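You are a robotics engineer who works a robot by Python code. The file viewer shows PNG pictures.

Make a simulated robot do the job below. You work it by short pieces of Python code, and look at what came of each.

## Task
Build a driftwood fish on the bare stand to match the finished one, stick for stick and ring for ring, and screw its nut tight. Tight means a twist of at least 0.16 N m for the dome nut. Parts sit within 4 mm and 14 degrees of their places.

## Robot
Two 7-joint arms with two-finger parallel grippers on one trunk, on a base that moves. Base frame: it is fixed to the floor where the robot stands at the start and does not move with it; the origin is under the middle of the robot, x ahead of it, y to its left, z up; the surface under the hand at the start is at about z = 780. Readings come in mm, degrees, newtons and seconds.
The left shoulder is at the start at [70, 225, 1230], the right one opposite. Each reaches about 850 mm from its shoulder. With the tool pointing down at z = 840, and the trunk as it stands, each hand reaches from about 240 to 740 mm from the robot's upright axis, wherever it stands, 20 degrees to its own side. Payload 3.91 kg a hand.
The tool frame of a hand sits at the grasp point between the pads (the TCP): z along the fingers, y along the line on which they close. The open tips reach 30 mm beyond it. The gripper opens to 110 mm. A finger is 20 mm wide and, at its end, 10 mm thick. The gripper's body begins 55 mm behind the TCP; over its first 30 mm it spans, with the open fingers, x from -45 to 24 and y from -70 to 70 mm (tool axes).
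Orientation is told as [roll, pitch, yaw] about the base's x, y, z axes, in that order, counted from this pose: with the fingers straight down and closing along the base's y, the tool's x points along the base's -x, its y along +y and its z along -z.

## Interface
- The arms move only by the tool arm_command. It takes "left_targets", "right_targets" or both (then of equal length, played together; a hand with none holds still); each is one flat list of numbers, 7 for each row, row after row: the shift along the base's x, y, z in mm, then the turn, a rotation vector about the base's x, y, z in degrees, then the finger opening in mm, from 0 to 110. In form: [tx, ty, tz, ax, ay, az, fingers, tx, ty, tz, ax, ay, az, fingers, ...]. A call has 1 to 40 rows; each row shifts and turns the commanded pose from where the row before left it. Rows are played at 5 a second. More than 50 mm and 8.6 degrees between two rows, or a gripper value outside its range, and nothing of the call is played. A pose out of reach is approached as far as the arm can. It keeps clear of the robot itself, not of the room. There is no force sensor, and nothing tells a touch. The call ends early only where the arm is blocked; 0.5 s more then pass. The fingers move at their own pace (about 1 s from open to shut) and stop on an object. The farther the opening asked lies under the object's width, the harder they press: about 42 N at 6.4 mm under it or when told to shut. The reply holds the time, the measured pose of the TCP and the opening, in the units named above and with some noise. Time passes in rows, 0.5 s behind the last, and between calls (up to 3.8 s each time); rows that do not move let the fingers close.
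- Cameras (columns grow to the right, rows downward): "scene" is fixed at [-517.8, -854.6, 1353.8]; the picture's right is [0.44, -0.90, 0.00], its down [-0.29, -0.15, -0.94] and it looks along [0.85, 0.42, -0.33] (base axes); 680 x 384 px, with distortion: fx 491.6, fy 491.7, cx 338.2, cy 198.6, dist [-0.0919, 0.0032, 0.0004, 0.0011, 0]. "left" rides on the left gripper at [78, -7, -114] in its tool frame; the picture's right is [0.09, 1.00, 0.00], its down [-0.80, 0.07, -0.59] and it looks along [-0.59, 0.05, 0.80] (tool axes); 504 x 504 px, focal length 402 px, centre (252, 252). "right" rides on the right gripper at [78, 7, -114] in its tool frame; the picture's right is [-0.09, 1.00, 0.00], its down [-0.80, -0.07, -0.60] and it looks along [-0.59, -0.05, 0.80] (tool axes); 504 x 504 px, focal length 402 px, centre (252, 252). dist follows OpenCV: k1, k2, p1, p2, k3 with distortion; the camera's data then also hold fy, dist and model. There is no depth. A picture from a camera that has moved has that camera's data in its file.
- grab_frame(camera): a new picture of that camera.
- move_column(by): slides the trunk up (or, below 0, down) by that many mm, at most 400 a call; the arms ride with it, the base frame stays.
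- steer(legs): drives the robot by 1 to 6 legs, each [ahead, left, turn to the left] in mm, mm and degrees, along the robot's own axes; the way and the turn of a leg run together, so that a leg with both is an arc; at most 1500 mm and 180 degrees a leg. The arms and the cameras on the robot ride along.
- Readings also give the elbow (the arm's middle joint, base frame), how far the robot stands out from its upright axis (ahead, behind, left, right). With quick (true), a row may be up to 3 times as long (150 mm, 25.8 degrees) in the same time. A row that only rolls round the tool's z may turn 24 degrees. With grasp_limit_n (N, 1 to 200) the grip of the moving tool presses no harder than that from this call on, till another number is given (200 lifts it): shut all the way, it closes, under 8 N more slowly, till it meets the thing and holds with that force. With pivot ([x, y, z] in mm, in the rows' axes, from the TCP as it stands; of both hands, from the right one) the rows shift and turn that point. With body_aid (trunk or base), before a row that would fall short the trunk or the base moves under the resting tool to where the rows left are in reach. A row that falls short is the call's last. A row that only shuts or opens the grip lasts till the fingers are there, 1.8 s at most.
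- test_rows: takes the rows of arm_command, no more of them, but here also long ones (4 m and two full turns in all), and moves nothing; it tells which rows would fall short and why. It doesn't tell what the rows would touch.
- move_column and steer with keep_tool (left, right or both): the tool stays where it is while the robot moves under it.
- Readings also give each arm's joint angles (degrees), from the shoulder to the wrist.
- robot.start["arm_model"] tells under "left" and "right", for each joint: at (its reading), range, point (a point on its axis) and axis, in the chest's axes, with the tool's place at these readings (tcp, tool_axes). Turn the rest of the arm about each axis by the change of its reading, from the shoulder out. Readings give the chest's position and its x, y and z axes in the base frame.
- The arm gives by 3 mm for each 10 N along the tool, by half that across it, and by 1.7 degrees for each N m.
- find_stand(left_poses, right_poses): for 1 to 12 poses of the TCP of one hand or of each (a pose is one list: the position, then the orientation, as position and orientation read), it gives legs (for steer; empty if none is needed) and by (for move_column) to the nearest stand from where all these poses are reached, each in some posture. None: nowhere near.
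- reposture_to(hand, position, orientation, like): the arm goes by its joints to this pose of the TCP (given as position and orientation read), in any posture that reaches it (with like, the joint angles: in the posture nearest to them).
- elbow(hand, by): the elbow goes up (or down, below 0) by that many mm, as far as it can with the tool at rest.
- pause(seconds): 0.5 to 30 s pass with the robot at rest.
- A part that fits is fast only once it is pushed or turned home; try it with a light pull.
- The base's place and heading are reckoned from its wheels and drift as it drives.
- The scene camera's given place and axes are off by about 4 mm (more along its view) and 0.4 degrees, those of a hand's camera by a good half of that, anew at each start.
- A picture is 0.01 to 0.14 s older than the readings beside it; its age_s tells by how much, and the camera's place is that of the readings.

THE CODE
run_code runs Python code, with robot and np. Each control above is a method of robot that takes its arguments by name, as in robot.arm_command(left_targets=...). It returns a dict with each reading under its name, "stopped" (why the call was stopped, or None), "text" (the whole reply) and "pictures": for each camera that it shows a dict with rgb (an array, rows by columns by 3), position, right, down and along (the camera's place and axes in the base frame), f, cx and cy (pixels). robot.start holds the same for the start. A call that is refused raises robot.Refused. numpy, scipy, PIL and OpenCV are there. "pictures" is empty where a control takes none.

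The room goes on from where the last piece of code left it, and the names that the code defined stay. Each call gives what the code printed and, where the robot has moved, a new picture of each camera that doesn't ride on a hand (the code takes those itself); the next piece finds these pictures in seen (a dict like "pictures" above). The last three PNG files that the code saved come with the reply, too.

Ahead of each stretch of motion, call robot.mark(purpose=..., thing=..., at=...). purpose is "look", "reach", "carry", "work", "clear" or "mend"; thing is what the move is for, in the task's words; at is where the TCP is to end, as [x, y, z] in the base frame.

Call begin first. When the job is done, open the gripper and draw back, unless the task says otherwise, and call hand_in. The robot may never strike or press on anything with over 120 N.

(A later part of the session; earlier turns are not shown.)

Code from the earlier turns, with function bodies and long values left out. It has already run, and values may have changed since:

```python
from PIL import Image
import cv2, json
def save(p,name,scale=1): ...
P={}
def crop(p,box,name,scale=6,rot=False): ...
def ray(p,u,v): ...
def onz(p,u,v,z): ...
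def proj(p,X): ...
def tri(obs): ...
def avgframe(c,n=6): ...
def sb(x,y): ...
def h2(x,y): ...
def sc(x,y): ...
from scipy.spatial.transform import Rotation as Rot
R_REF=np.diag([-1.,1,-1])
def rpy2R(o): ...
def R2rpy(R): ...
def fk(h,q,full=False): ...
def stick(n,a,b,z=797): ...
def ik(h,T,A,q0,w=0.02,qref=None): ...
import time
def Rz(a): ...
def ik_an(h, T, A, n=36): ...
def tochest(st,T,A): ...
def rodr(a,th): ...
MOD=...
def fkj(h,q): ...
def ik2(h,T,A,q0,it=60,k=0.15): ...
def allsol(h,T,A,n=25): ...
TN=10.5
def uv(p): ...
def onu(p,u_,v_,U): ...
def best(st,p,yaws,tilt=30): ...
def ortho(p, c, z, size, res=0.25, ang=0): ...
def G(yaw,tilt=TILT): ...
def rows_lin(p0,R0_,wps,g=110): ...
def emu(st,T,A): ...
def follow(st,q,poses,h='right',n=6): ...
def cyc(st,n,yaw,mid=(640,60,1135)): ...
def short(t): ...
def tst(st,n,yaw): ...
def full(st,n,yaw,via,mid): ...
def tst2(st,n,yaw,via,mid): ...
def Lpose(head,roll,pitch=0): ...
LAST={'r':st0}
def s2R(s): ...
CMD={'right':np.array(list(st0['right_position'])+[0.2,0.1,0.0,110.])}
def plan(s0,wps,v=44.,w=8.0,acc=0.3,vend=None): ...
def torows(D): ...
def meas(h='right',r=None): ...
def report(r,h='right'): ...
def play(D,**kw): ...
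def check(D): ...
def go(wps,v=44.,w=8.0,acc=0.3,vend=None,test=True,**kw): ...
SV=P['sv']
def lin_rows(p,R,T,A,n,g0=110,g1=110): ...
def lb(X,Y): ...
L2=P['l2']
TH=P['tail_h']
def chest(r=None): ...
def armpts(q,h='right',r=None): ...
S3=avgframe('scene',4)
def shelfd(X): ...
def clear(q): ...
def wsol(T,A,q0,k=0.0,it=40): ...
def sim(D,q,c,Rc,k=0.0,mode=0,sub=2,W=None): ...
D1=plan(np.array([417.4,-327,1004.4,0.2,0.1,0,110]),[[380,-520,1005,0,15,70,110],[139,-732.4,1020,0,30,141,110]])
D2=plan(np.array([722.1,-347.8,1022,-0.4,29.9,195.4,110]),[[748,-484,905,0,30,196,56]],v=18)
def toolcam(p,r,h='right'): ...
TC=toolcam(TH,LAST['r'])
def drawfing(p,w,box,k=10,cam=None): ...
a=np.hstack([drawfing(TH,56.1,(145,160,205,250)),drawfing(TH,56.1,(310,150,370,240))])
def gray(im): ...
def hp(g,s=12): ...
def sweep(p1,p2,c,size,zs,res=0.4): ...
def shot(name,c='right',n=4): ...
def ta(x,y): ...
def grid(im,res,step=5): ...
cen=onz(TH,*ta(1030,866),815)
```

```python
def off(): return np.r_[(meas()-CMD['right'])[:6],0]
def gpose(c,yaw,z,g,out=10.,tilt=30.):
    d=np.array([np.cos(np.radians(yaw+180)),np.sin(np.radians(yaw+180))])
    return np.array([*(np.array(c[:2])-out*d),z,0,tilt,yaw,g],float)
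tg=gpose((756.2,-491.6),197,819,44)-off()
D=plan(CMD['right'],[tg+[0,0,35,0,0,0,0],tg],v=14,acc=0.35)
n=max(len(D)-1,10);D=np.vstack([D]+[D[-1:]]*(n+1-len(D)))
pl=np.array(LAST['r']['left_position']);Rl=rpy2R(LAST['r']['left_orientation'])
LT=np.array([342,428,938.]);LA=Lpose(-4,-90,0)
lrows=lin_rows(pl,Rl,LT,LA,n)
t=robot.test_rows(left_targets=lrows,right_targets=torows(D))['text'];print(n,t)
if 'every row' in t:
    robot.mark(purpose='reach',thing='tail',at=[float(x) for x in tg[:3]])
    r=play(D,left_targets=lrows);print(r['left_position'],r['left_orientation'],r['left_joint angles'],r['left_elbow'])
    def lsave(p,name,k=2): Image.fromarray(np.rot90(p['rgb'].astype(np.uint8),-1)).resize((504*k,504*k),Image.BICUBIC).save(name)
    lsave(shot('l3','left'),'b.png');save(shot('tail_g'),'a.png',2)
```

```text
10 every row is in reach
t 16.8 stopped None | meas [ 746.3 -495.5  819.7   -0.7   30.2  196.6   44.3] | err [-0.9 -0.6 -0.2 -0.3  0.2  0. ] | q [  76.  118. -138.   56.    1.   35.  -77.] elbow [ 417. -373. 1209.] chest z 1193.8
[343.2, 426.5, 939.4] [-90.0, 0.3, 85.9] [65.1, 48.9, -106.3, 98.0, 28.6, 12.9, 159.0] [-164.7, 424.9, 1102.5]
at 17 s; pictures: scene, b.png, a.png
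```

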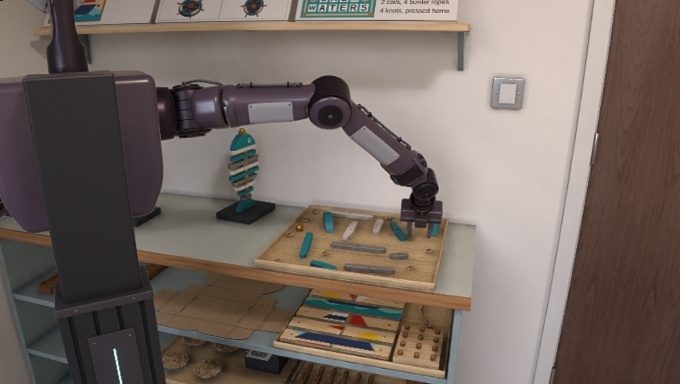

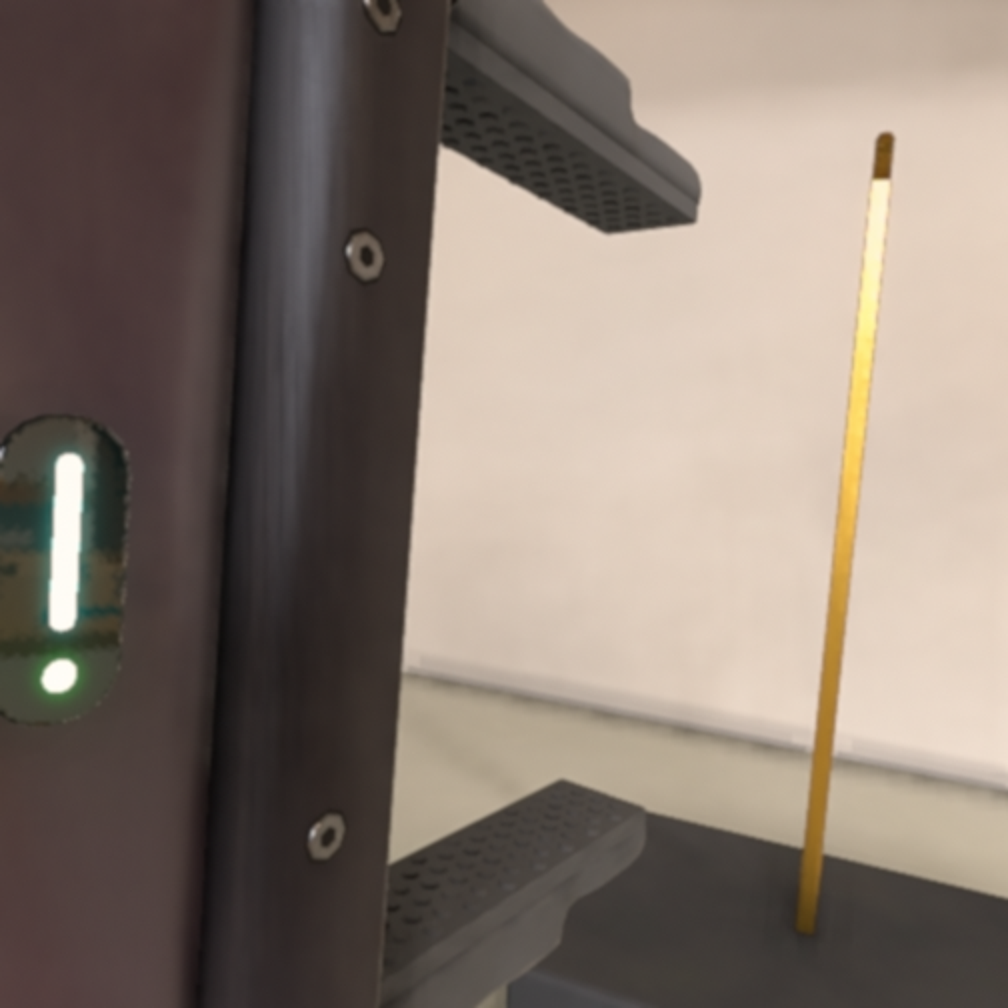

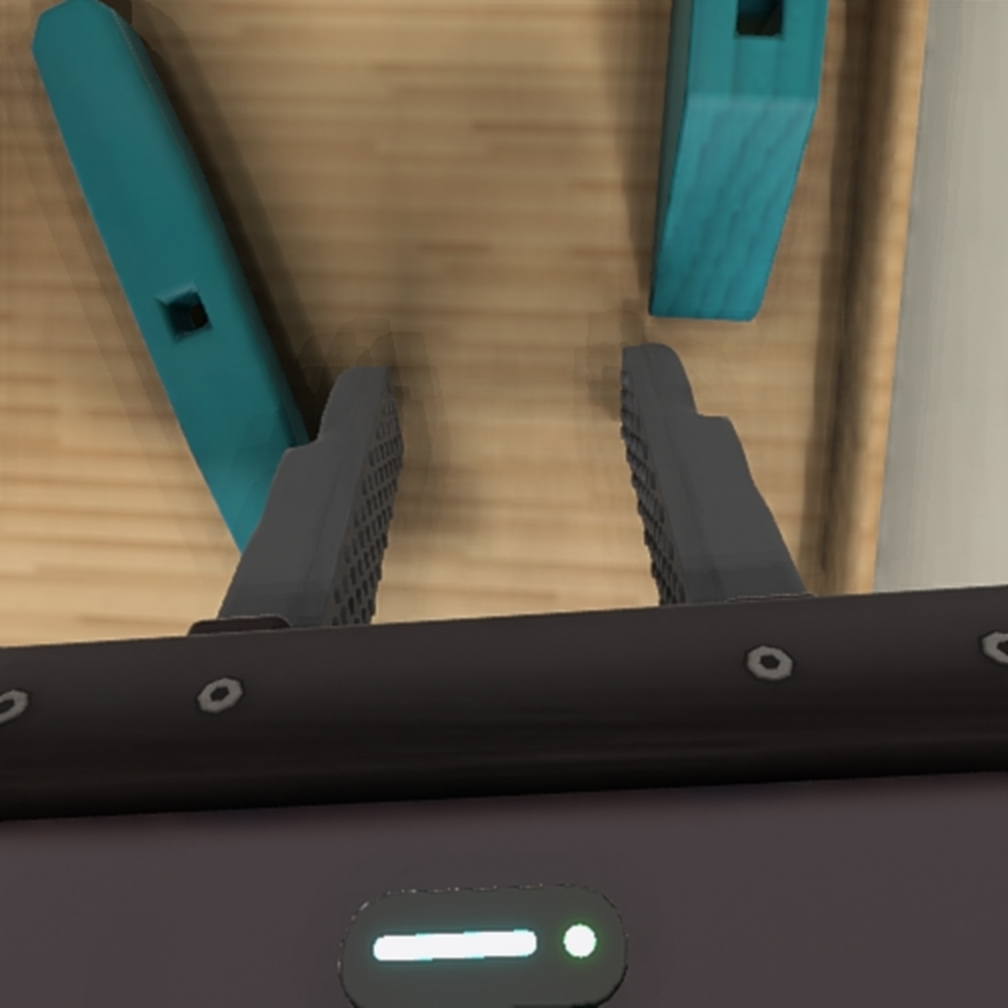

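```python
TG=P['tail_g'];S4=avgframe('scene',4)
a=np.hstack([ortho(p,(770,-480),797,(190,200),0.3,TN)[0] for p in (TH,TG)]);Image.fromarray(a).save('a.png')
a=np.vstack([cv2.resize(p['rgb'][175:295,250:460].astype(np.uint8),None,fx=5,fy=5,interpolation=cv2.INTER_CUBIC) for p in (S3,S4)]);Image.fromarray(a).save('b.png')
print(D.round(1))
print('old place in picture',proj(TG,[756.2,-491.6,812])*2)
print(LAST['r']['text'])
print(tri([(SV,*h2(719,381)),(TG,*h2(183,313))]))
```

```text
[[ 748.  -484.   905.     0.    30.   196.    56. ]
 [ 747.9 -484.9  902.3   -0.    30.   196.1   55. ]
 [ 747.8 -487.3  895.2   -0.1   30.   196.2   52.3]
 [ 747.5 -490.8  883.5   -0.2   30.   196.4   48.5]
 [ 747.3 -493.7  870.    -0.4   30.   196.5   45.4]
 [ 747.2 -494.9  856.3   -0.4   30.   196.6   44. ]
 [ 747.2 -494.9  842.5   -0.4   30.   196.6   44. ]
 [ 747.2 -494.9  830.3   -0.4   30.   196.6   44. ]
 [ 747.2 -494.9  822.7   -0.4   30.   196.6   44. ]
 [ 747.2 -494.9  819.9   -0.4   30.   196.6   44. ]
 [ 747.2 -494.9  819.9   -0.4   30.   196.6   44. ]]
old place in picture [502.65612844 421.64988656]
t: 16.8
left_position: [343.2, 426.5, 939.4]
left_orientation: [-90.0, 0.3, 85.9]
left_gripper_width: 109.9
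left_joint angles: [65.1, 48.9, -106.3, 98.0, 28.6, 12.9, 159.0]
left_elbow: [-164.7, 424.9, 1102.5]
right_position: [746.3, -495.5, 819.7]
right_orientation: [-0.7, 30.2, -163.4]
right_gripper_width: 44.3
right_joint angles: [76.3, 118.4, -138.4, 56.2, 0.7, 34.7, -77.2]
right_elbow: [416.9, -373.0, 1208.9]
left joints allow a turn about the tool's z of: [340.0, -20.0]
right joints allow a turn about the tool's z of: [360.0, -110.0]
trunk travel left (down, up): [-690.0, 250.0]
robot x, y, heading: [44.8, -38.2, 54.9]
stands out: [576.0, 265.0, 511.0, 877.0]
chest position: [48.1, -37.7, 1193.8]
chest axes: [[0.5756, 0.8177, -0.0018], [-0.8177, 0.5756, 0.0019], [0.0026, 0.0004, 1.0]]
(array([ 765.34637381, -421.87716903,  795.06044492]), [array([-0.3,  1.9]), array([ 0.3, -4.2])])
at 17 s; pictures: a.png, b.png
```

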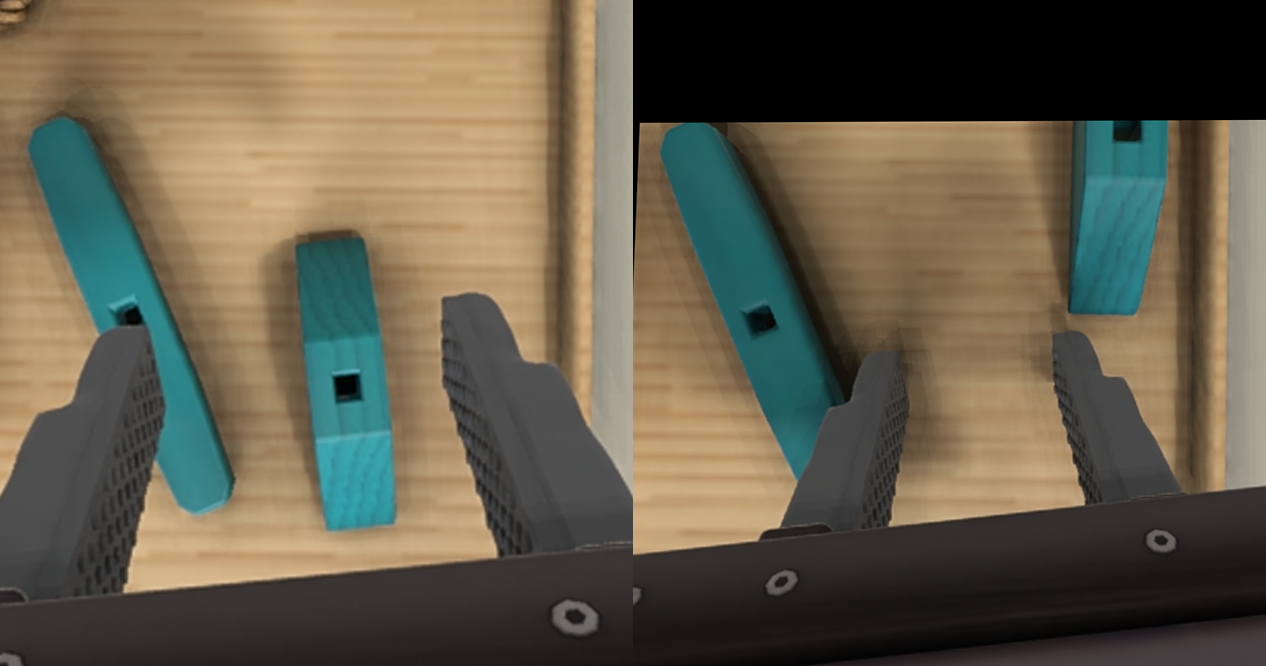

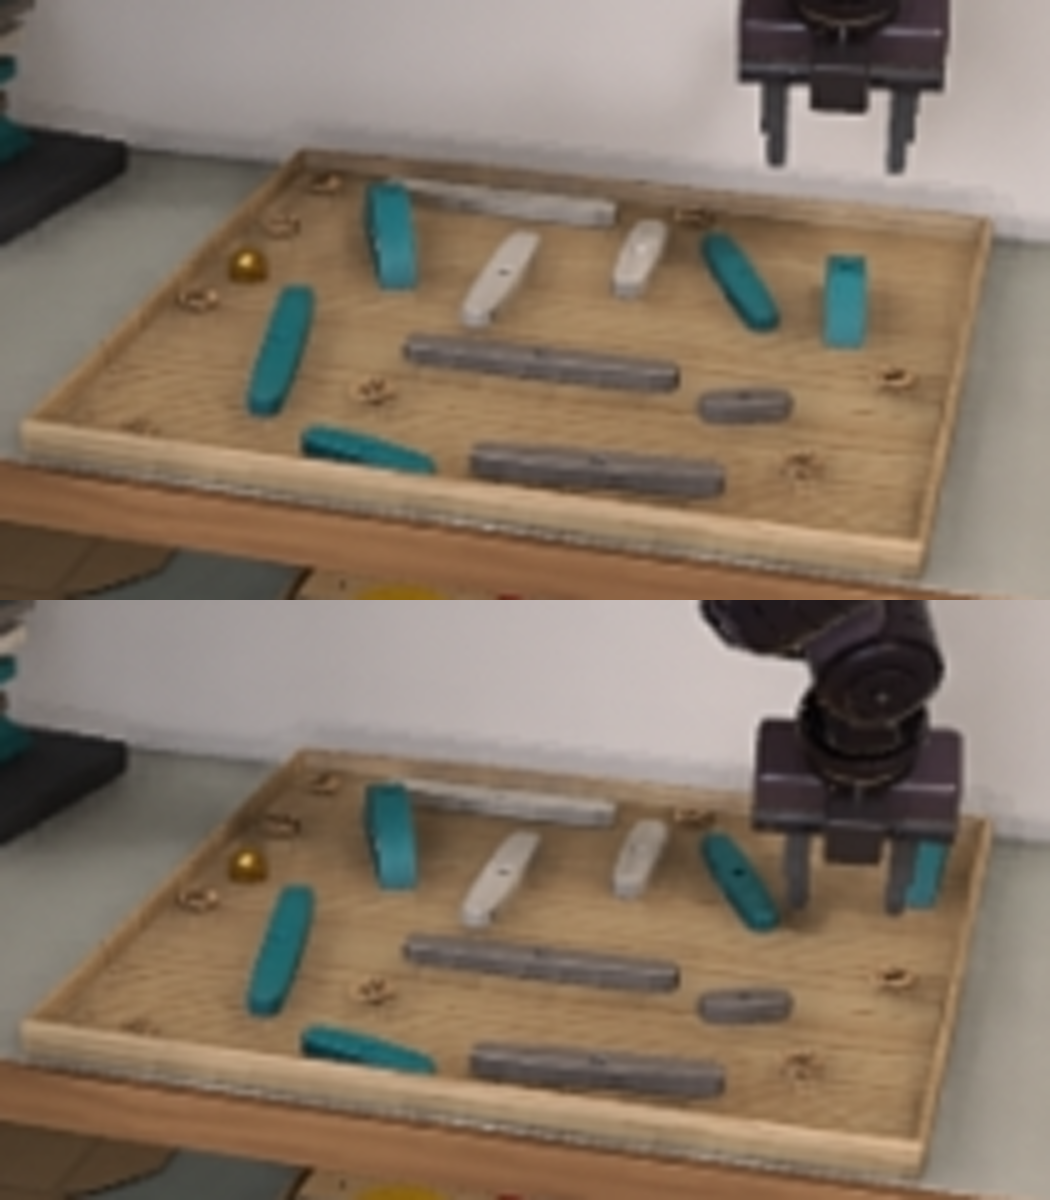

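```python
q_th=[57,126,-117,69,-5,34,-76]
for k,mode in [(0,0),(0.1,1)]:
    Q,E=sim(D,q_th,*chest(),k,mode);print(Q.round(1))
crop(TG,(290,0,470,190),'a.png',6)
for z in (808,812,816):
    print(z,[onz(TG,*h2(*q),z).round(1) for q in [(689,95),(818,97),(759,36)]])
for z in (783,786):
    print(z,[onz(TG,*h2(*q),z).round(1) for q in [(650,316),(755,321)]])
print('rim right',[uv(onz(TG,*h2(*q),797)).round(1) for q in [(905,20),(925,20),(850,560),(873,560)]])
print('rim right TH',[uv(onz(TH,*h2(*q),797)).round(1) for q in [(808,20),(828,20)]])
L3=P['l3']
def lr(X,Y): return (Y/2-0.5,504-X/2-0.5)
print('rod',tri([(L2,*lb(137,258)),(L3,*lr(885,132))]),tri([(L2,*lb(144,214)),(L3,*lr(882,179))]))
print('foot',onu(L3,*lr(806,934),567))
```

```text
[[  57.   126.  -117.    69.    -5.    34.   -76. ]
 [  56.4  125.7 -116.7   68.1   -5.4   34.1  -75.9]
 [  57.9  124.9 -118.4   66.9   -4.8   34.4  -76.1]
 [  60.4  123.5 -121.3   64.8   -3.9   34.8  -76.5]
 [  63.4  122.1 -124.8   62.7   -2.9   35.   -76.8]
 [  66.6  120.8 -128.2   60.8   -2.1   34.9  -77. ]
 [  69.9  119.6 -131.7   59.2   -1.4   34.5  -77.1]
 [  73.2  118.6 -135.    57.6   -0.8   34.3  -77.3]
 [  75.4  118.  -137.3   56.5   -0.5   34.2  -77.4]
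 [  76.3  117.8 -138.1   56.1   -0.4   34.2  -77.5]
 [  76.3  117.8 -138.1   56.1   -0.4   34.2  -77.5]]
[[  57.   126.  -117.    69.    -5.    34.   -76. ]
 [  56.3  125.7 -116.7   68.1   -5.3   34.2  -75.7]
 [  57.7  124.8 -118.5   66.9   -4.6   34.4  -75.9]
 [  60.2  123.5 -121.4   64.8   -3.6   34.8  -76.2]
 [  63.3  122.  -124.8   62.7   -2.6   35.   -76.5]
 [  66.5  120.8 -128.2   60.8   -1.9   34.9  -76.8]
 [  70.   119.6 -131.6   59.2   -1.5   34.5  -77.2]
 [  73.5  118.7 -134.8   57.6   -1.4   34.3  -77.8]
 [  76.   118.3 -136.8   56.5   -1.6   34.2  -78.4]
 [  77.2  118.3 -137.4   56.1   -2.2   34.1  -79.1]
 [  77.6  118.5 -137.1   56.1   -3.    34.1  -79.8]]
808 [array([ 819.1, -511.1,  808. ]), array([ 823., -533.,  808.]), array([ 830.9, -520.6,  808. ])]
812 [array([ 817.5, -510.8,  812. ]), array([ 821.3, -532.2,  812. ]), array([ 828.9, -520.1,  812. ])]
816 [array([ 815.8, -510.5,  816. ]), array([ 819.6, -531.3,  816. ]), array([ 827. , -519.5,  816. ])]
783 [array([ 784.3, -515.5,  783. ]), array([ 787.9, -537.2,  783. ])]
786 [array([ 783.9, -515.2,  786. ]), array([ 787.4, -536.5,  786. ])]
rim right [array([ 730. , -692.1]), array([ 730. , -695.7]), array([ 629., -690.]), array([ 629.2, -694.5])]
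rim right TH [array([ 771.5, -689.8]), array([ 771.6, -695.4])]
rod (array([ 499.13088156,  402.15290124, 1057.1689018 ]), [array([-0., -0.]), array([0., 0.])]) (array([ 498.9983746 ,  401.91908308, 1042.64884742]), [array([ 0. , -0.5]), array([0.1, 0.5])])
foot [502.02105511 402.69499408 796.88154542]
at 17 s; pictures: a.png
```

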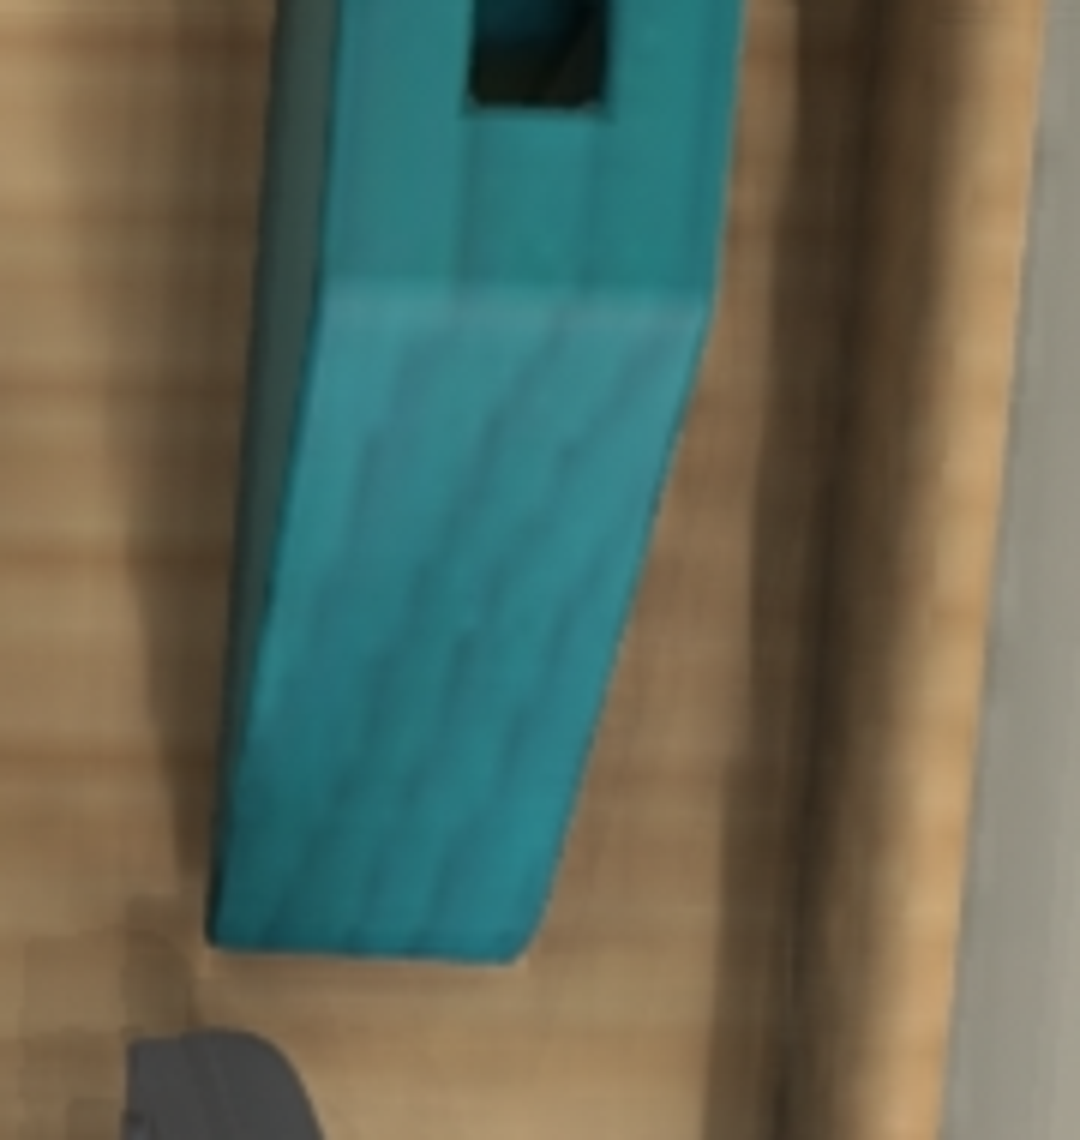

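```python
o=off()
tgt=gpose((832.3,-519.1),189,860,30)
s=CMD['right']
w1=s+[6,0,35,0,0,0,0];w1[6]=44
w2=tgt-o+[-30,9,4,0,0,2,0];w2[6]=38
D=plan(s,[w1,w2,tgt-o],v=22,acc=0.4)
Dt=np.vstack([D,[tgt-o+[0,0,-34,0,0,0,0]]]);print(len(D),check(Dt))
Q,E=sim(Dt,LAST['r']['right_joint angles'],*chest(),0.05,1);print(Q[-2:].round(),E.max())
```

```text
9 row 9 (row 9: joint 3 at its end ; short by 31.0 mm and 0.0 
[[  92.  106. -147.   31.  -12.   43.  -74.]
 [ 106.  109. -147.   31.  -25.   38.  -91.]] 20.03735103329289
at 17 s; pictures: scene
```

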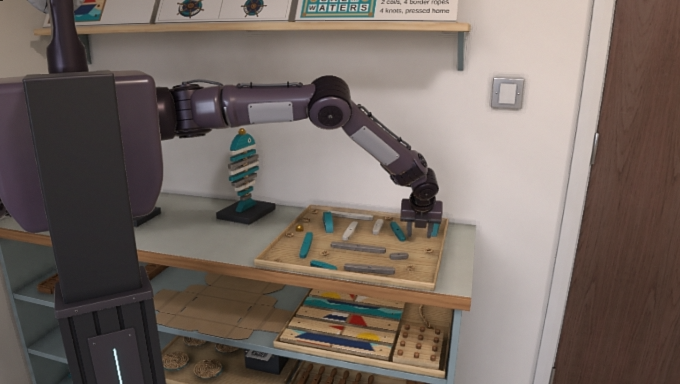

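```python
for tilt,dz in [(30,0),(35,0),(40,0),(30,25),(30,45),(34,25)]:
    tgt=gpose((832.3,-519.1),189,860,30,tilt=tilt)+[0,0,dz,0,0,0,0]
    w2=tgt-o+[-30,9,4,0,0,2,0];w2[6]=38
    D=plan(s,[w1+[0,0,dz,0,0,0,0],w2,tgt-o],v=22,acc=0.4)
    Dt=np.vstack([D,plan(D[-1],[tgt-o+[0,0,-36,0,0,0,0]],v=8)[1:]])
    Q,E=sim(Dt,LAST['r']['right_joint angles'],*chest(),0.05,1);print(tilt,dz,check(Dt),Q[-1].round(),E.max().round(1))
```

```text
30 0 row 11, 12, 13 (row 11: joint 3 at its end ; short by 4.0 mm and 0.0  [ 105.  110. -147.   33.  -24.   38.  -89.] 29.7
35 0 row 13 (row 13: joint 3 at its end ; short by 8.0 mm and 0.0  [ 121.  111. -147.   23.  -32.   35. -105.] 5.7
40 0 ok [ 119.  113. -147.   26.  -23.   35. -101.] 0.1
30 25 row 15 (row 15: joint 3 at its end ; short by 6.0 mm and 0.0  [ 104.  107. -147.   27.  -24.   41.  -88.] 3.8
30 45 ok [  86.  106. -143.   33.   -9.   43.  -71.] 0.0
34 25 ok [ 100.  109. -147.   31.  -14.   40.  -81.] 0.1
at 17 s; pictures: scene
```

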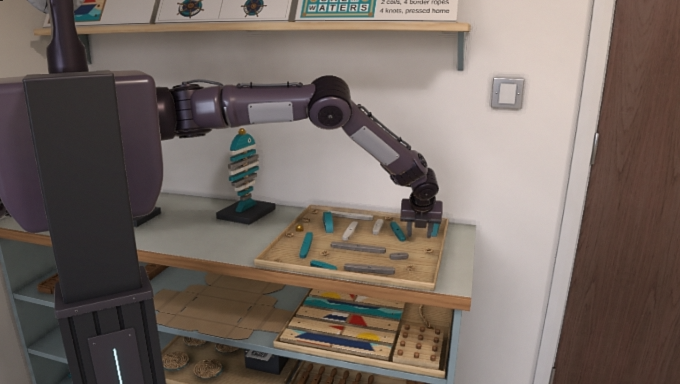

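```python
tgt=gpose((832.3,-519.1),189,860+45,30)
w1=s+[6,0,42,0,0,0,0];w1[6]=44
robot.mark(purpose='mend',thing='tail, which shifted in the tray',at=[float(tgt[0]),float(tgt[1]),860.])
r=go([w1,tgt-o],v=25,acc=0.4)
def column(by,keep='left'):
    b=meas()
    r=robot.move_column(by=by,keep_tool=keep);LAST['r']=r
    if keep=='left': CMD['right'][2]+=by
    report(r);print('left',r['left_position'],r['left_orientation'])
if r: 
    column(-45)
    save(shot('tail_h2'),'a.png',2)
```

```text
t 18.9 stopped None | meas [ 823.4 -520.1  906.6    0.1   29.7  188.9   30.9] | err [ 0.  -0.   1.4 -0.2 -0.1 -0.1] | q [  66.  109. -126.   39.   -7.   44.  -67.] elbow [ 457. -344. 1216.] chest z 1193.8
t 20.3 stopped None | meas [ 824.4 -519.9  863.3    0.4   29.8  189.1   30.9] | err [1.  0.2 3.1 0.1 0.  0.1] | q [  68.  109. -126.   38.   -9.   44.  -70.] elbow [ 460. -344. 1168.] chest z 1150.3
left [342.7, 426.8, 939.8] [-90.0, 0.3, 85.9]
at 20 s; pictures: scene, a.png
```

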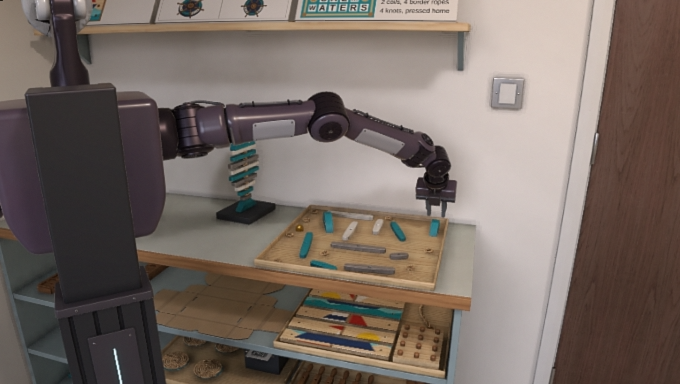

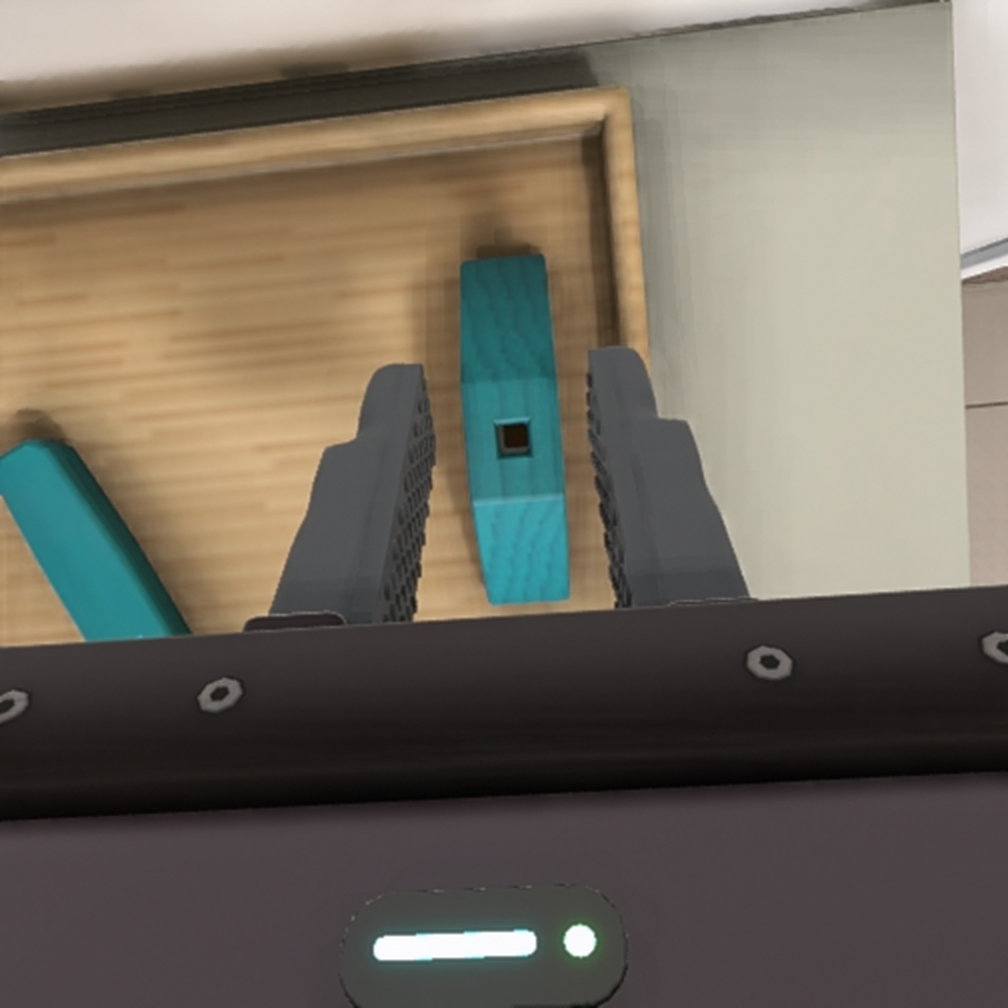

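```python
p=P['tail_h2']
c=[onz(p,*h2(*q),812) for q in [(464,382),(556,378),(563,494),(473,499)]];d=c[0]+c[1]-c[2]-c[3]
print(np.mean(c,0),np.degrees(np.arctan2(d[1],d[0])),np.linalg.norm(c[0]-c[1]),onz(p,*h2(514,438),812))
c=[onz(p,*h2(*q),785) for q in [(461,263),(544,255),(569,598),(490,603)]];d=c[0]+c[1]-c[2]-c[3]
print(np.mean(c,0),np.degrees(np.arctan2(d[1],d[0])),np.linalg.norm(c[0]-c[1]),np.linalg.norm(c[0]-c[3]))
print('tail v',uv(np.mean(c,0)),'rim in',uv(onz(p,*h2(617,300),797)),'out',uv(onz(p,*h2(645,300),797)))
print('hole tri',tri([(p,*h2(473,499)),(TG,*h2(689,95))]),tri([(p,*h2(563,494)),(TG,*h2(818,97))]))
print('base tri',tri([(p,*h2(490,603)),(TG,*h2(650,316))]),tri([(p,*h2(569,598)),(TG,*h2(755,321))]))
print('floor',sweep(p,TH,(830,-460),(40,50),np.arange(776,792,1.5)))
print('wall',uv(onz(p,*h2(700,32),780)))
```

```text
[ 831.35707925 -517.92456506  812.        ] 8.350299025420169 21.320773390488366 [ 831.5298435  -517.93084596  812.        ]
[ 831.86504378 -517.62538398  785.        ] 8.96929523611835 21.69695219796733 90.76122409163193
tail v [ 723.60565287 -660.55306247] rim in [ 753.77799633 -689.03204464] out [ 753.00818412 -695.82902346]
hole tri (array([ 816.61247552, -510.10236833,  814.47479755]), [array([1.1, 0.4]), array([-1.4, -0.8])]) (array([ 819.60061684, -530.73128474,  816.33114404]), [array([1. , 0.4]), array([-1.3, -0.7])])
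base tri (array([ 784.60228152, -514.69785449,  782.95067935]), [array([1.3, 0.6]), array([-1.6, -1. ])]) (array([ 788.00093193, -536.21375902,  783.81120051]), [array([1.3, 0.7]), array([-1.6, -1. ])])
floor [(np.float64(776.0), 0.197, np.float64(-1.6)), (np.float64(777.5), 0.206, np.float64(-1.2000000000000002)), (np.float64(779.0), 0.216, np.float64(-0.8)), (np.float64(780.5), 0.227, np.float64(-0.4)), (np.float64(782.0), 0.237, np.float64(0.0)), (np.float64(783.5), 0.249, np.float64(0.4)), (np.float64(785.0), 0.259, np.float64(0.8)), (np.float64(786.5), 0.269, np.float64(1.2000000000000002)), (np.float64(788.0), 0.28, np.float64(1.6)), (np.float64(789.5), 0.291, np.float64(2.0)), (np.float64(791.0), 0.303, np.float64(2.4000000000000004))]
wall [ 820.21007757 -717.92794847]
at 20 s; pictures: none, as the robot has not moved
```

```python
tg=gpose((831.6,-517.6),188.7,825.5,30)-off();tg[6]=30
robot.mark(purpose='reach',thing='tail',at=[float(x) for x in tg[:3]])
r=go([tg],v=12,acc=0.4)
if r: save(shot('tail_g2'),'a.png',2)
```

```text
t 22.0 stopped None | meas [ 820.8 -518.9  824.4    0.1   30.2  189.    30.9] | err [0.1 0.4 2.  0.2 0.2 0.4] | q [  83.  108. -141.   35.   -6.   42.  -69.] elbow [ 460. -340. 1145.] chest z 1150.3
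at 22 s; pictures: scene, a.png
```

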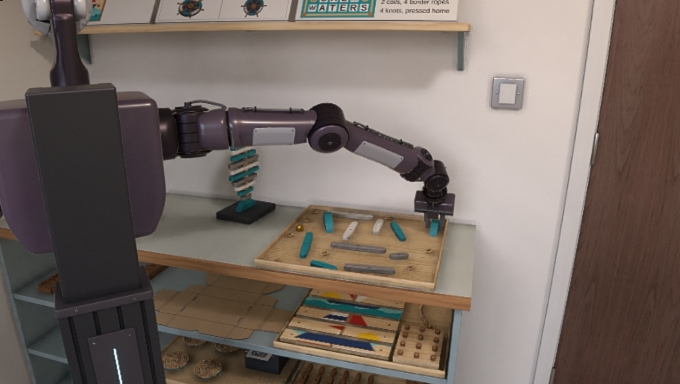

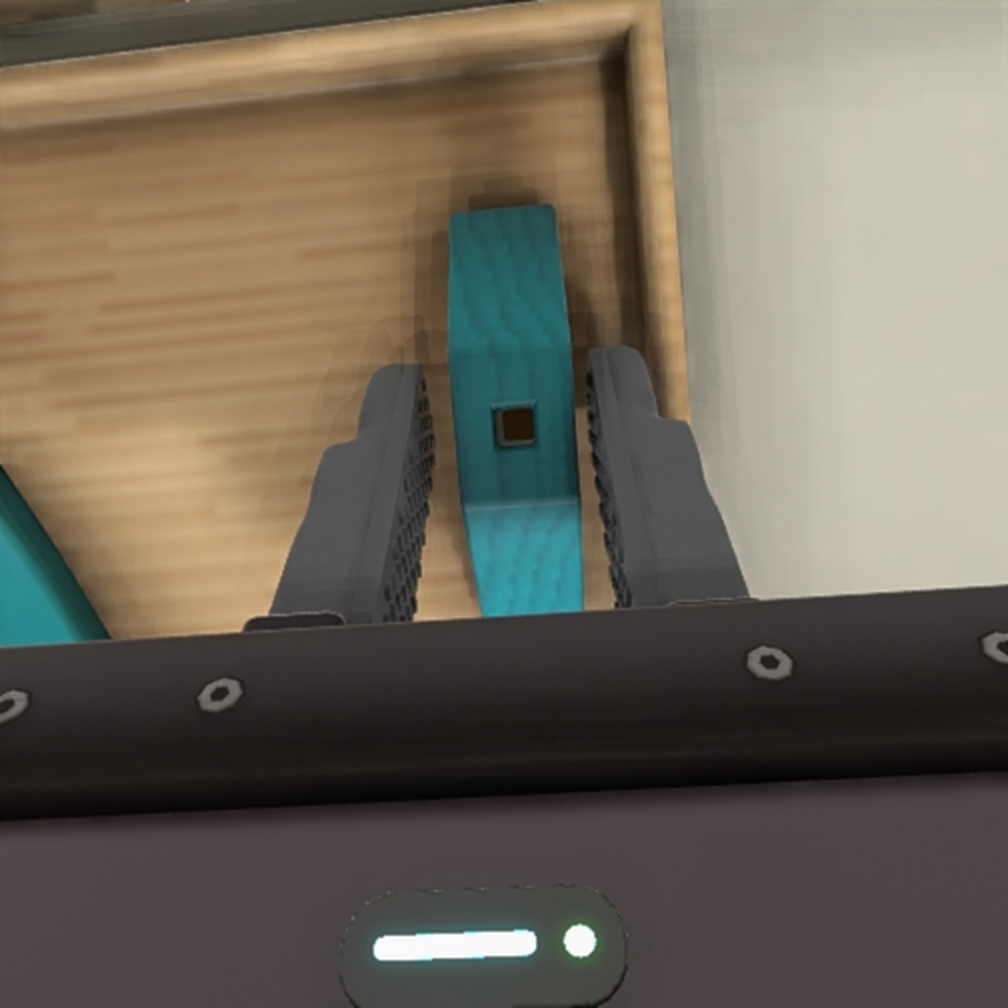

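```python
def grip(w,limit=15):
    r=robot.arm_command(right_targets=[0,0,0,0,0,0,float(w)],grasp_limit_n=limit);LAST['r']=r;CMD['right'][6]=w;report(r);return r
def zfit(p1,p2,c,size,zs):
    out=[]
    for z in zs:
        a=hp(gray(ortho(p1,c,z,size,0.25,TN)[0]),16);b=hp(gray(ortho(p2,c,z,(size[0]+4,size[1]+4),0.25,TN)[0]),16)
        m=cv2.matchTemplate(b,a,cv2.TM_CCOEFF_NORMED);j,i=np.unravel_index(m.argmax(),m.shape);out.append((float(z),round(float(m.max()),4),float((i-8)*.25),float((j-8)*.25)))
    return out
print(zfit(P['tail_h2'],P['tail_g2'],(862,-468),(60,64),np.arange(776,794,2.)))
grip(0,15)
p=shot('tail_c');crop(p,(205,160,310,270),'a.png',9)
```

```text
[(776.0, 0.3315, 2.0, 0.75), (778.0, 0.35, 2.0, 1.0), (780.0, 0.3611, 2.0, 1.0), (782.0, 0.3695, 2.0, 1.25), (784.0, 0.3802, 2.0, 1.25), (786.0, 0.4088, 2.0, 1.5), (788.0, 0.4397, 2.0, 1.5), (790.0, 0.4521, 2.0, 1.75), (792.0, 0.4505, 2.0, 1.75)]
t 23.3 stopped None | meas [ 821.1 -518.9  823.8    0.1   29.9  188.9   21.8] | err [ 0.4  0.4  1.4  0.2 -0.1  0.3] | q [  84.  107. -143.   34.   -6.   43.  -69.] elbow [ 460. -343. 1143.] chest z 1150.3
at 23 s; pictures: scene, a.png
```

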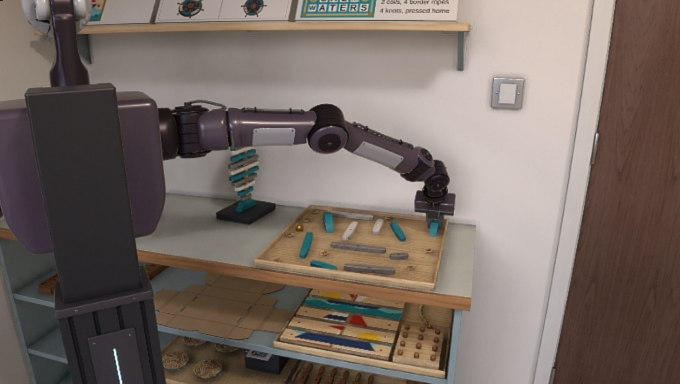

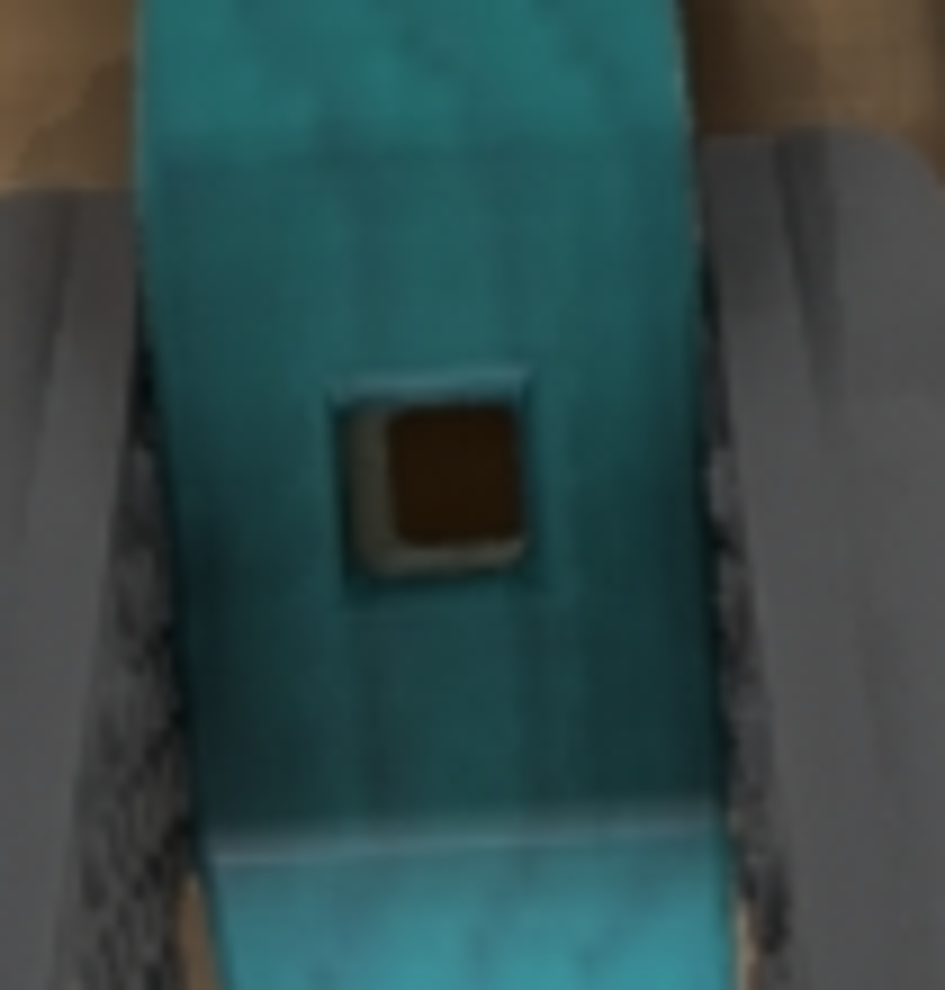

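```python
CU,SU=np.cos(np.radians(TN)),np.sin(np.radians(TN))
ROD=np.array([499.1,402.1,1057.2])
def boxd(X,lo,hi): return np.linalg.norm(np.maximum(np.maximum(np.array(lo)-X,X-np.array(hi)),0),axis=-1)
HANDPTS=np.array([[x,y,z] for x in (-12,24) for y in (-70,0,70) for z in (-55,-100)]+[[-45,0,-55],[-45,0,-85],[98,7,-114],[78,7,-95],[90,7,-135]]+[[x,y,30] for x in (-10,10) for y in (-35,35)]+[[0,0,-150]],float)
def handpts(D,half,tilt0=30):
    ax=np.array([np.cos(np.radians(tilt0)),0,np.sin(np.radians(tilt0))]);dn=np.array([-np.sin(np.radians(tilt0)),0,np.cos(np.radians(tilt0))])
    load=np.array([ax*(10+k*half)+dn*42 for k in (-1,-.5,0,.5,1)])
    R=Rot.from_euler('xyz',D[:,3:6],degrees=True).as_matrix()@R_REF
    return np.einsum('nij,kj->nki',R,np.vstack([HANDPTS,load]))+D[:,None,:3]
def dens(D,k=3): 
    t=np.linspace(0,len(D)-1,(len(D)-1)*k+1);return np.stack([np.interp(t,np.arange(len(D)),D[:,i]) for i in range(7)],1)
def evalpath(D,q0,half,skip=(2,2)):
    c,Rc=chest();Q,E=sim(D,q0,c,Rc,0.1,1,sub=1)
    Dd=dens(D);H=handpts(Dd,half)
    model=min(boxd(H,[618,68,780],[780,100,1010]).min(),boxd(H,[640,70,780],[760,100,1066]).min())
    left=boxd(H,[100,330,860],[378,480,1015]).min()
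    U=H[...,0]*CU+H[...,1]*SU;wall=(820-U).min()
    sh=1e9;am=1e9;s=np.linspace(0,1,8)[:,None]
    for q in Q:
        p=fkj('right',q)[3]@Rc.T+c;seg=np.vstack([p[3]+(p[4]-p[3])*s,p[5:6]])
        sh=min(sh,(shelfd(seg)-46).min());am=min(am,(boxd(seg,[618,68,780],[780,100,1066])-55).min())
    rg=MOD['right']['rg'];mar=np.minimum(Q-rg[:,0],rg[:,1]-Q)
    dq=np.abs(np.diff(Q,axis=0)).max()
    dr=np.hypot(H[...,0]-ROD[0],H[...,1]-ROD[1]);far=np.hypot(Dd[:,0]-ROD[0],Dd[:,1]-ROD[1])>45
    rod=np.hypot(np.maximum(dr-3,0),np.maximum(H[...,2]-ROD[2],0))[far].min() if far.any() else 99
    return dict(n=len(D)-1,ik=E.max(),model=min(model,am),left=left,wall=wall,shelf=sh,rod=rod,mar=mar[3:].min() if len(Q)>3 else 0,mar5=mar[:,4].min(),dq=dq,low=H[...,2].min(),qend=Q[-1],Q=Q)
def show(ev): return {k:(np.round(v,0).tolist()) for k,v in ev.items() if k!='Q'}
def pathcost(D,ev):
    L=np.linalg.norm(np.diff(D[:,:3],axis=0),axis=1).sum()
    return ev['n']*0.5+L/60+ev['ik']*1.0+max(0,45-ev['model'])*1+max(0,32-ev['shelf'])*1+max(0,30-ev['left'])+max(0,8-ev['wall'])+max(0,12-ev['rod'])+max(0,6-ev['mar5'])*.5+max(0,ev['dq']-14)*0.4+max(0,2-ev['mar'])*0.7
def optimize(pre,vias,post,half,iters=8,pop=30,sig=(45,45,40,3,7,12),seed=0,s0=None,q0=None,zmin=880):
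    rg_=np.random.default_rng(seed);s0=CMD['right'] if s0 is None else s0;q0=LAST['r']['right_joint angles'] if q0 is None else q0
    V=np.array(vias,float);sg=np.tile(np.r_[sig,0],(len(V),1)).astype(float)
    def f(V):
        V=V.copy();V[:,2]=np.maximum(V[:,2],zmin)
        D=plan(s0,list(pre)+list(V)+list(post));ev=evalpath(D,q0,half);return pathcost(D,ev)+np.abs(V[:,3]).sum()*0.03,V,D,ev
    best=f(V);mu=V
    for it in range(iters):
        c=sorted([f(mu+sg*rg_.normal(size=V.shape)) for i in range(pop)]+[best],key=lambda x:x[0])
        best=c[0];el=np.array([x[1] for x in c[:6]]);mu=0.5*el.mean(0)+0.5*best[1];sg=0.55*sg+0.45*el.std(0)
    return best
t0=time.time()
s=CMD['right'].copy()
pre=[s+[-3,2,55,0,0,0,0]]
endp=gpose(ROD+[-32,-6,0],282,1057+41+8,0)
b=optimize(pre,[[660,-200,1010,0,25,215,0],[540,110,1085,0,28,250,0]],[endp],46)
print(round(b[0],1),b[1].round(),show(b[3]),check(b[2]),time.time()-t0);print(b[3]['Q'].round())
```

```text
33.3 [[ 651. -186.  997.   -1.   20.  201.    0.]
 [ 521.   82. 1065.   -1.   17.  231.    0.]] {'n': 28, 'ik': 0.0, 'model': 46.0, 'left': 81.0, 'wall': 52.0, 'shelf': 60.0, 'rod': 26.0, 'mar': 0.0, 'mar5': 23.0, 'dq': 14.0, 'low': 780.0, 'qend': [-47.0, 147.0, 60.0, 90.0, -52.0, 29.0, -70.0]} ok 18.28339195251465
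[[  84.  107. -143.   34.   -6.   43.  -69.]
 [  79.  108. -137.   36.   -8.   42.  -69.]
 [  70.  110. -127.   40.  -10.   42.  -70.]
 [  58.  114. -115.   46.  -12.   42.  -70.]
 [  49.  122. -104.   60.  -15.   38.  -70.]
 [  44.  128.  -97.   72.  -18.   34.  -70.]
 [  41.  134.  -92.   82.  -21.   31.  -68.]
 [  39.  138.  -88.   91.  -23.   28.  -67.]
 [  38.  142.  -84.  100.  -25.   26.  -65.]
 [  37.  145.  -80.  107.  -28.   24.  -62.]
 [  40.  147.  -75.  113.  -35.   22.  -61.]
 [  44.  147.  -69.  119.  -43.   19.  -60.]
 [  45.  147.  -63.  124.  -47.   19.  -56.]
 [  45.  147.  -56.  129.  -50.   19.  -51.]
 [  45.  145.  -49.  133.  -53.   21.  -47.]
 [  44.  143.  -41.  136.  -56.   23.  -43.]
 [  41.  140.  -32.  138.  -59.   25.  -39.]
 [  36.  135.  -21.  139.  -61.   27.  -36.]
 [  28.  132.   -9.  138.  -61.   28.  -33.]
 [  17.  131.    3.  136.  -60.   29.  -31.]
 [   7.  134.   13.  132.  -57.   30.  -31.]
 [  -1.  137.   20.  128.  -53.   31.  -32.]
 [  -8.  141.   26.  123.  -48.   31.  -34.]
 [ -15.  144.   30.  118.  -45.   31.  -38.]
 [ -20.  147.   34.  112.  -41.   32.  -43.]
 [ -29.  147.   42.  104.  -43.   31.  -51.]
 [ -37.  147.   49.   97.  -46.   31.  -60.]
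 [ -44.  147.   56.   92.  -49.   30.  -66.]
 [ -47.  147.   60.   90.  -52.   29.  -70.]]
at 23 s; pictures: scene
```

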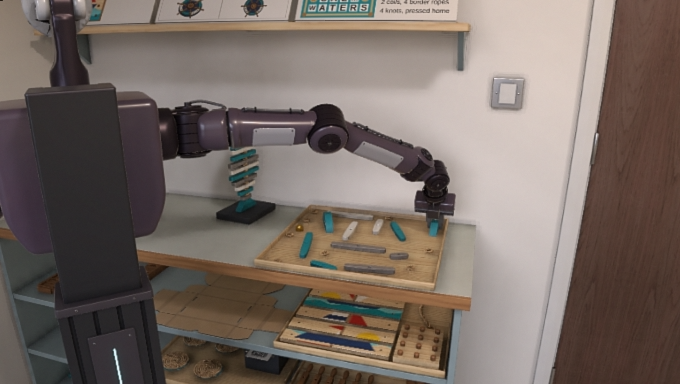

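```python
UH=np.array([CU,SU,0]);VH=np.array([-SU,CU,0])
endp=gpose(ROD-25*UH-32*VH,282,1057+40+7,0)
D=plan(CMD['right'],pre+list(b[1])+[endp]);ev=evalpath(D,LAST['r']['right_joint angles'],46);print(show(ev),check(D))
robot.mark(purpose='carry',thing='tail onto the rod of the bare stand',at=[float(x) for x in gpose(ROD,282,1050,0)[:3]])
if check(D)=='ok':
    play(D)
    save(shot('rod0'),'a.png',2);lsave(shot('rod0l','left'),'b.png')
```

```text
{'n': 28, 'ik': 0.0, 'model': 46.0, 'left': 89.0, 'wall': 52.0, 'shelf': 57.0, 'rod': 23.0, 'mar': 0.0, 'mar5': 21.0, 'dq': 13.0, 'low': 780.0, 'qend': [-34.0, 147.0, 42.0, 97.0, -37.0, 34.0, -63.0]} ok
t 29.4 stopped None | meas [ 482.3  358.2 1104.1    0.2   30.2  282.1   21.8] | err [-0.1  1.9  0.1  0.2  0.2  0.1] | q [-38. 142.  51.  98. -47.  31. -68.] elbow [ 506.  -76. 1335.] chest z 1148.3
at 29 s; pictures: scene, a.png, b.png
```

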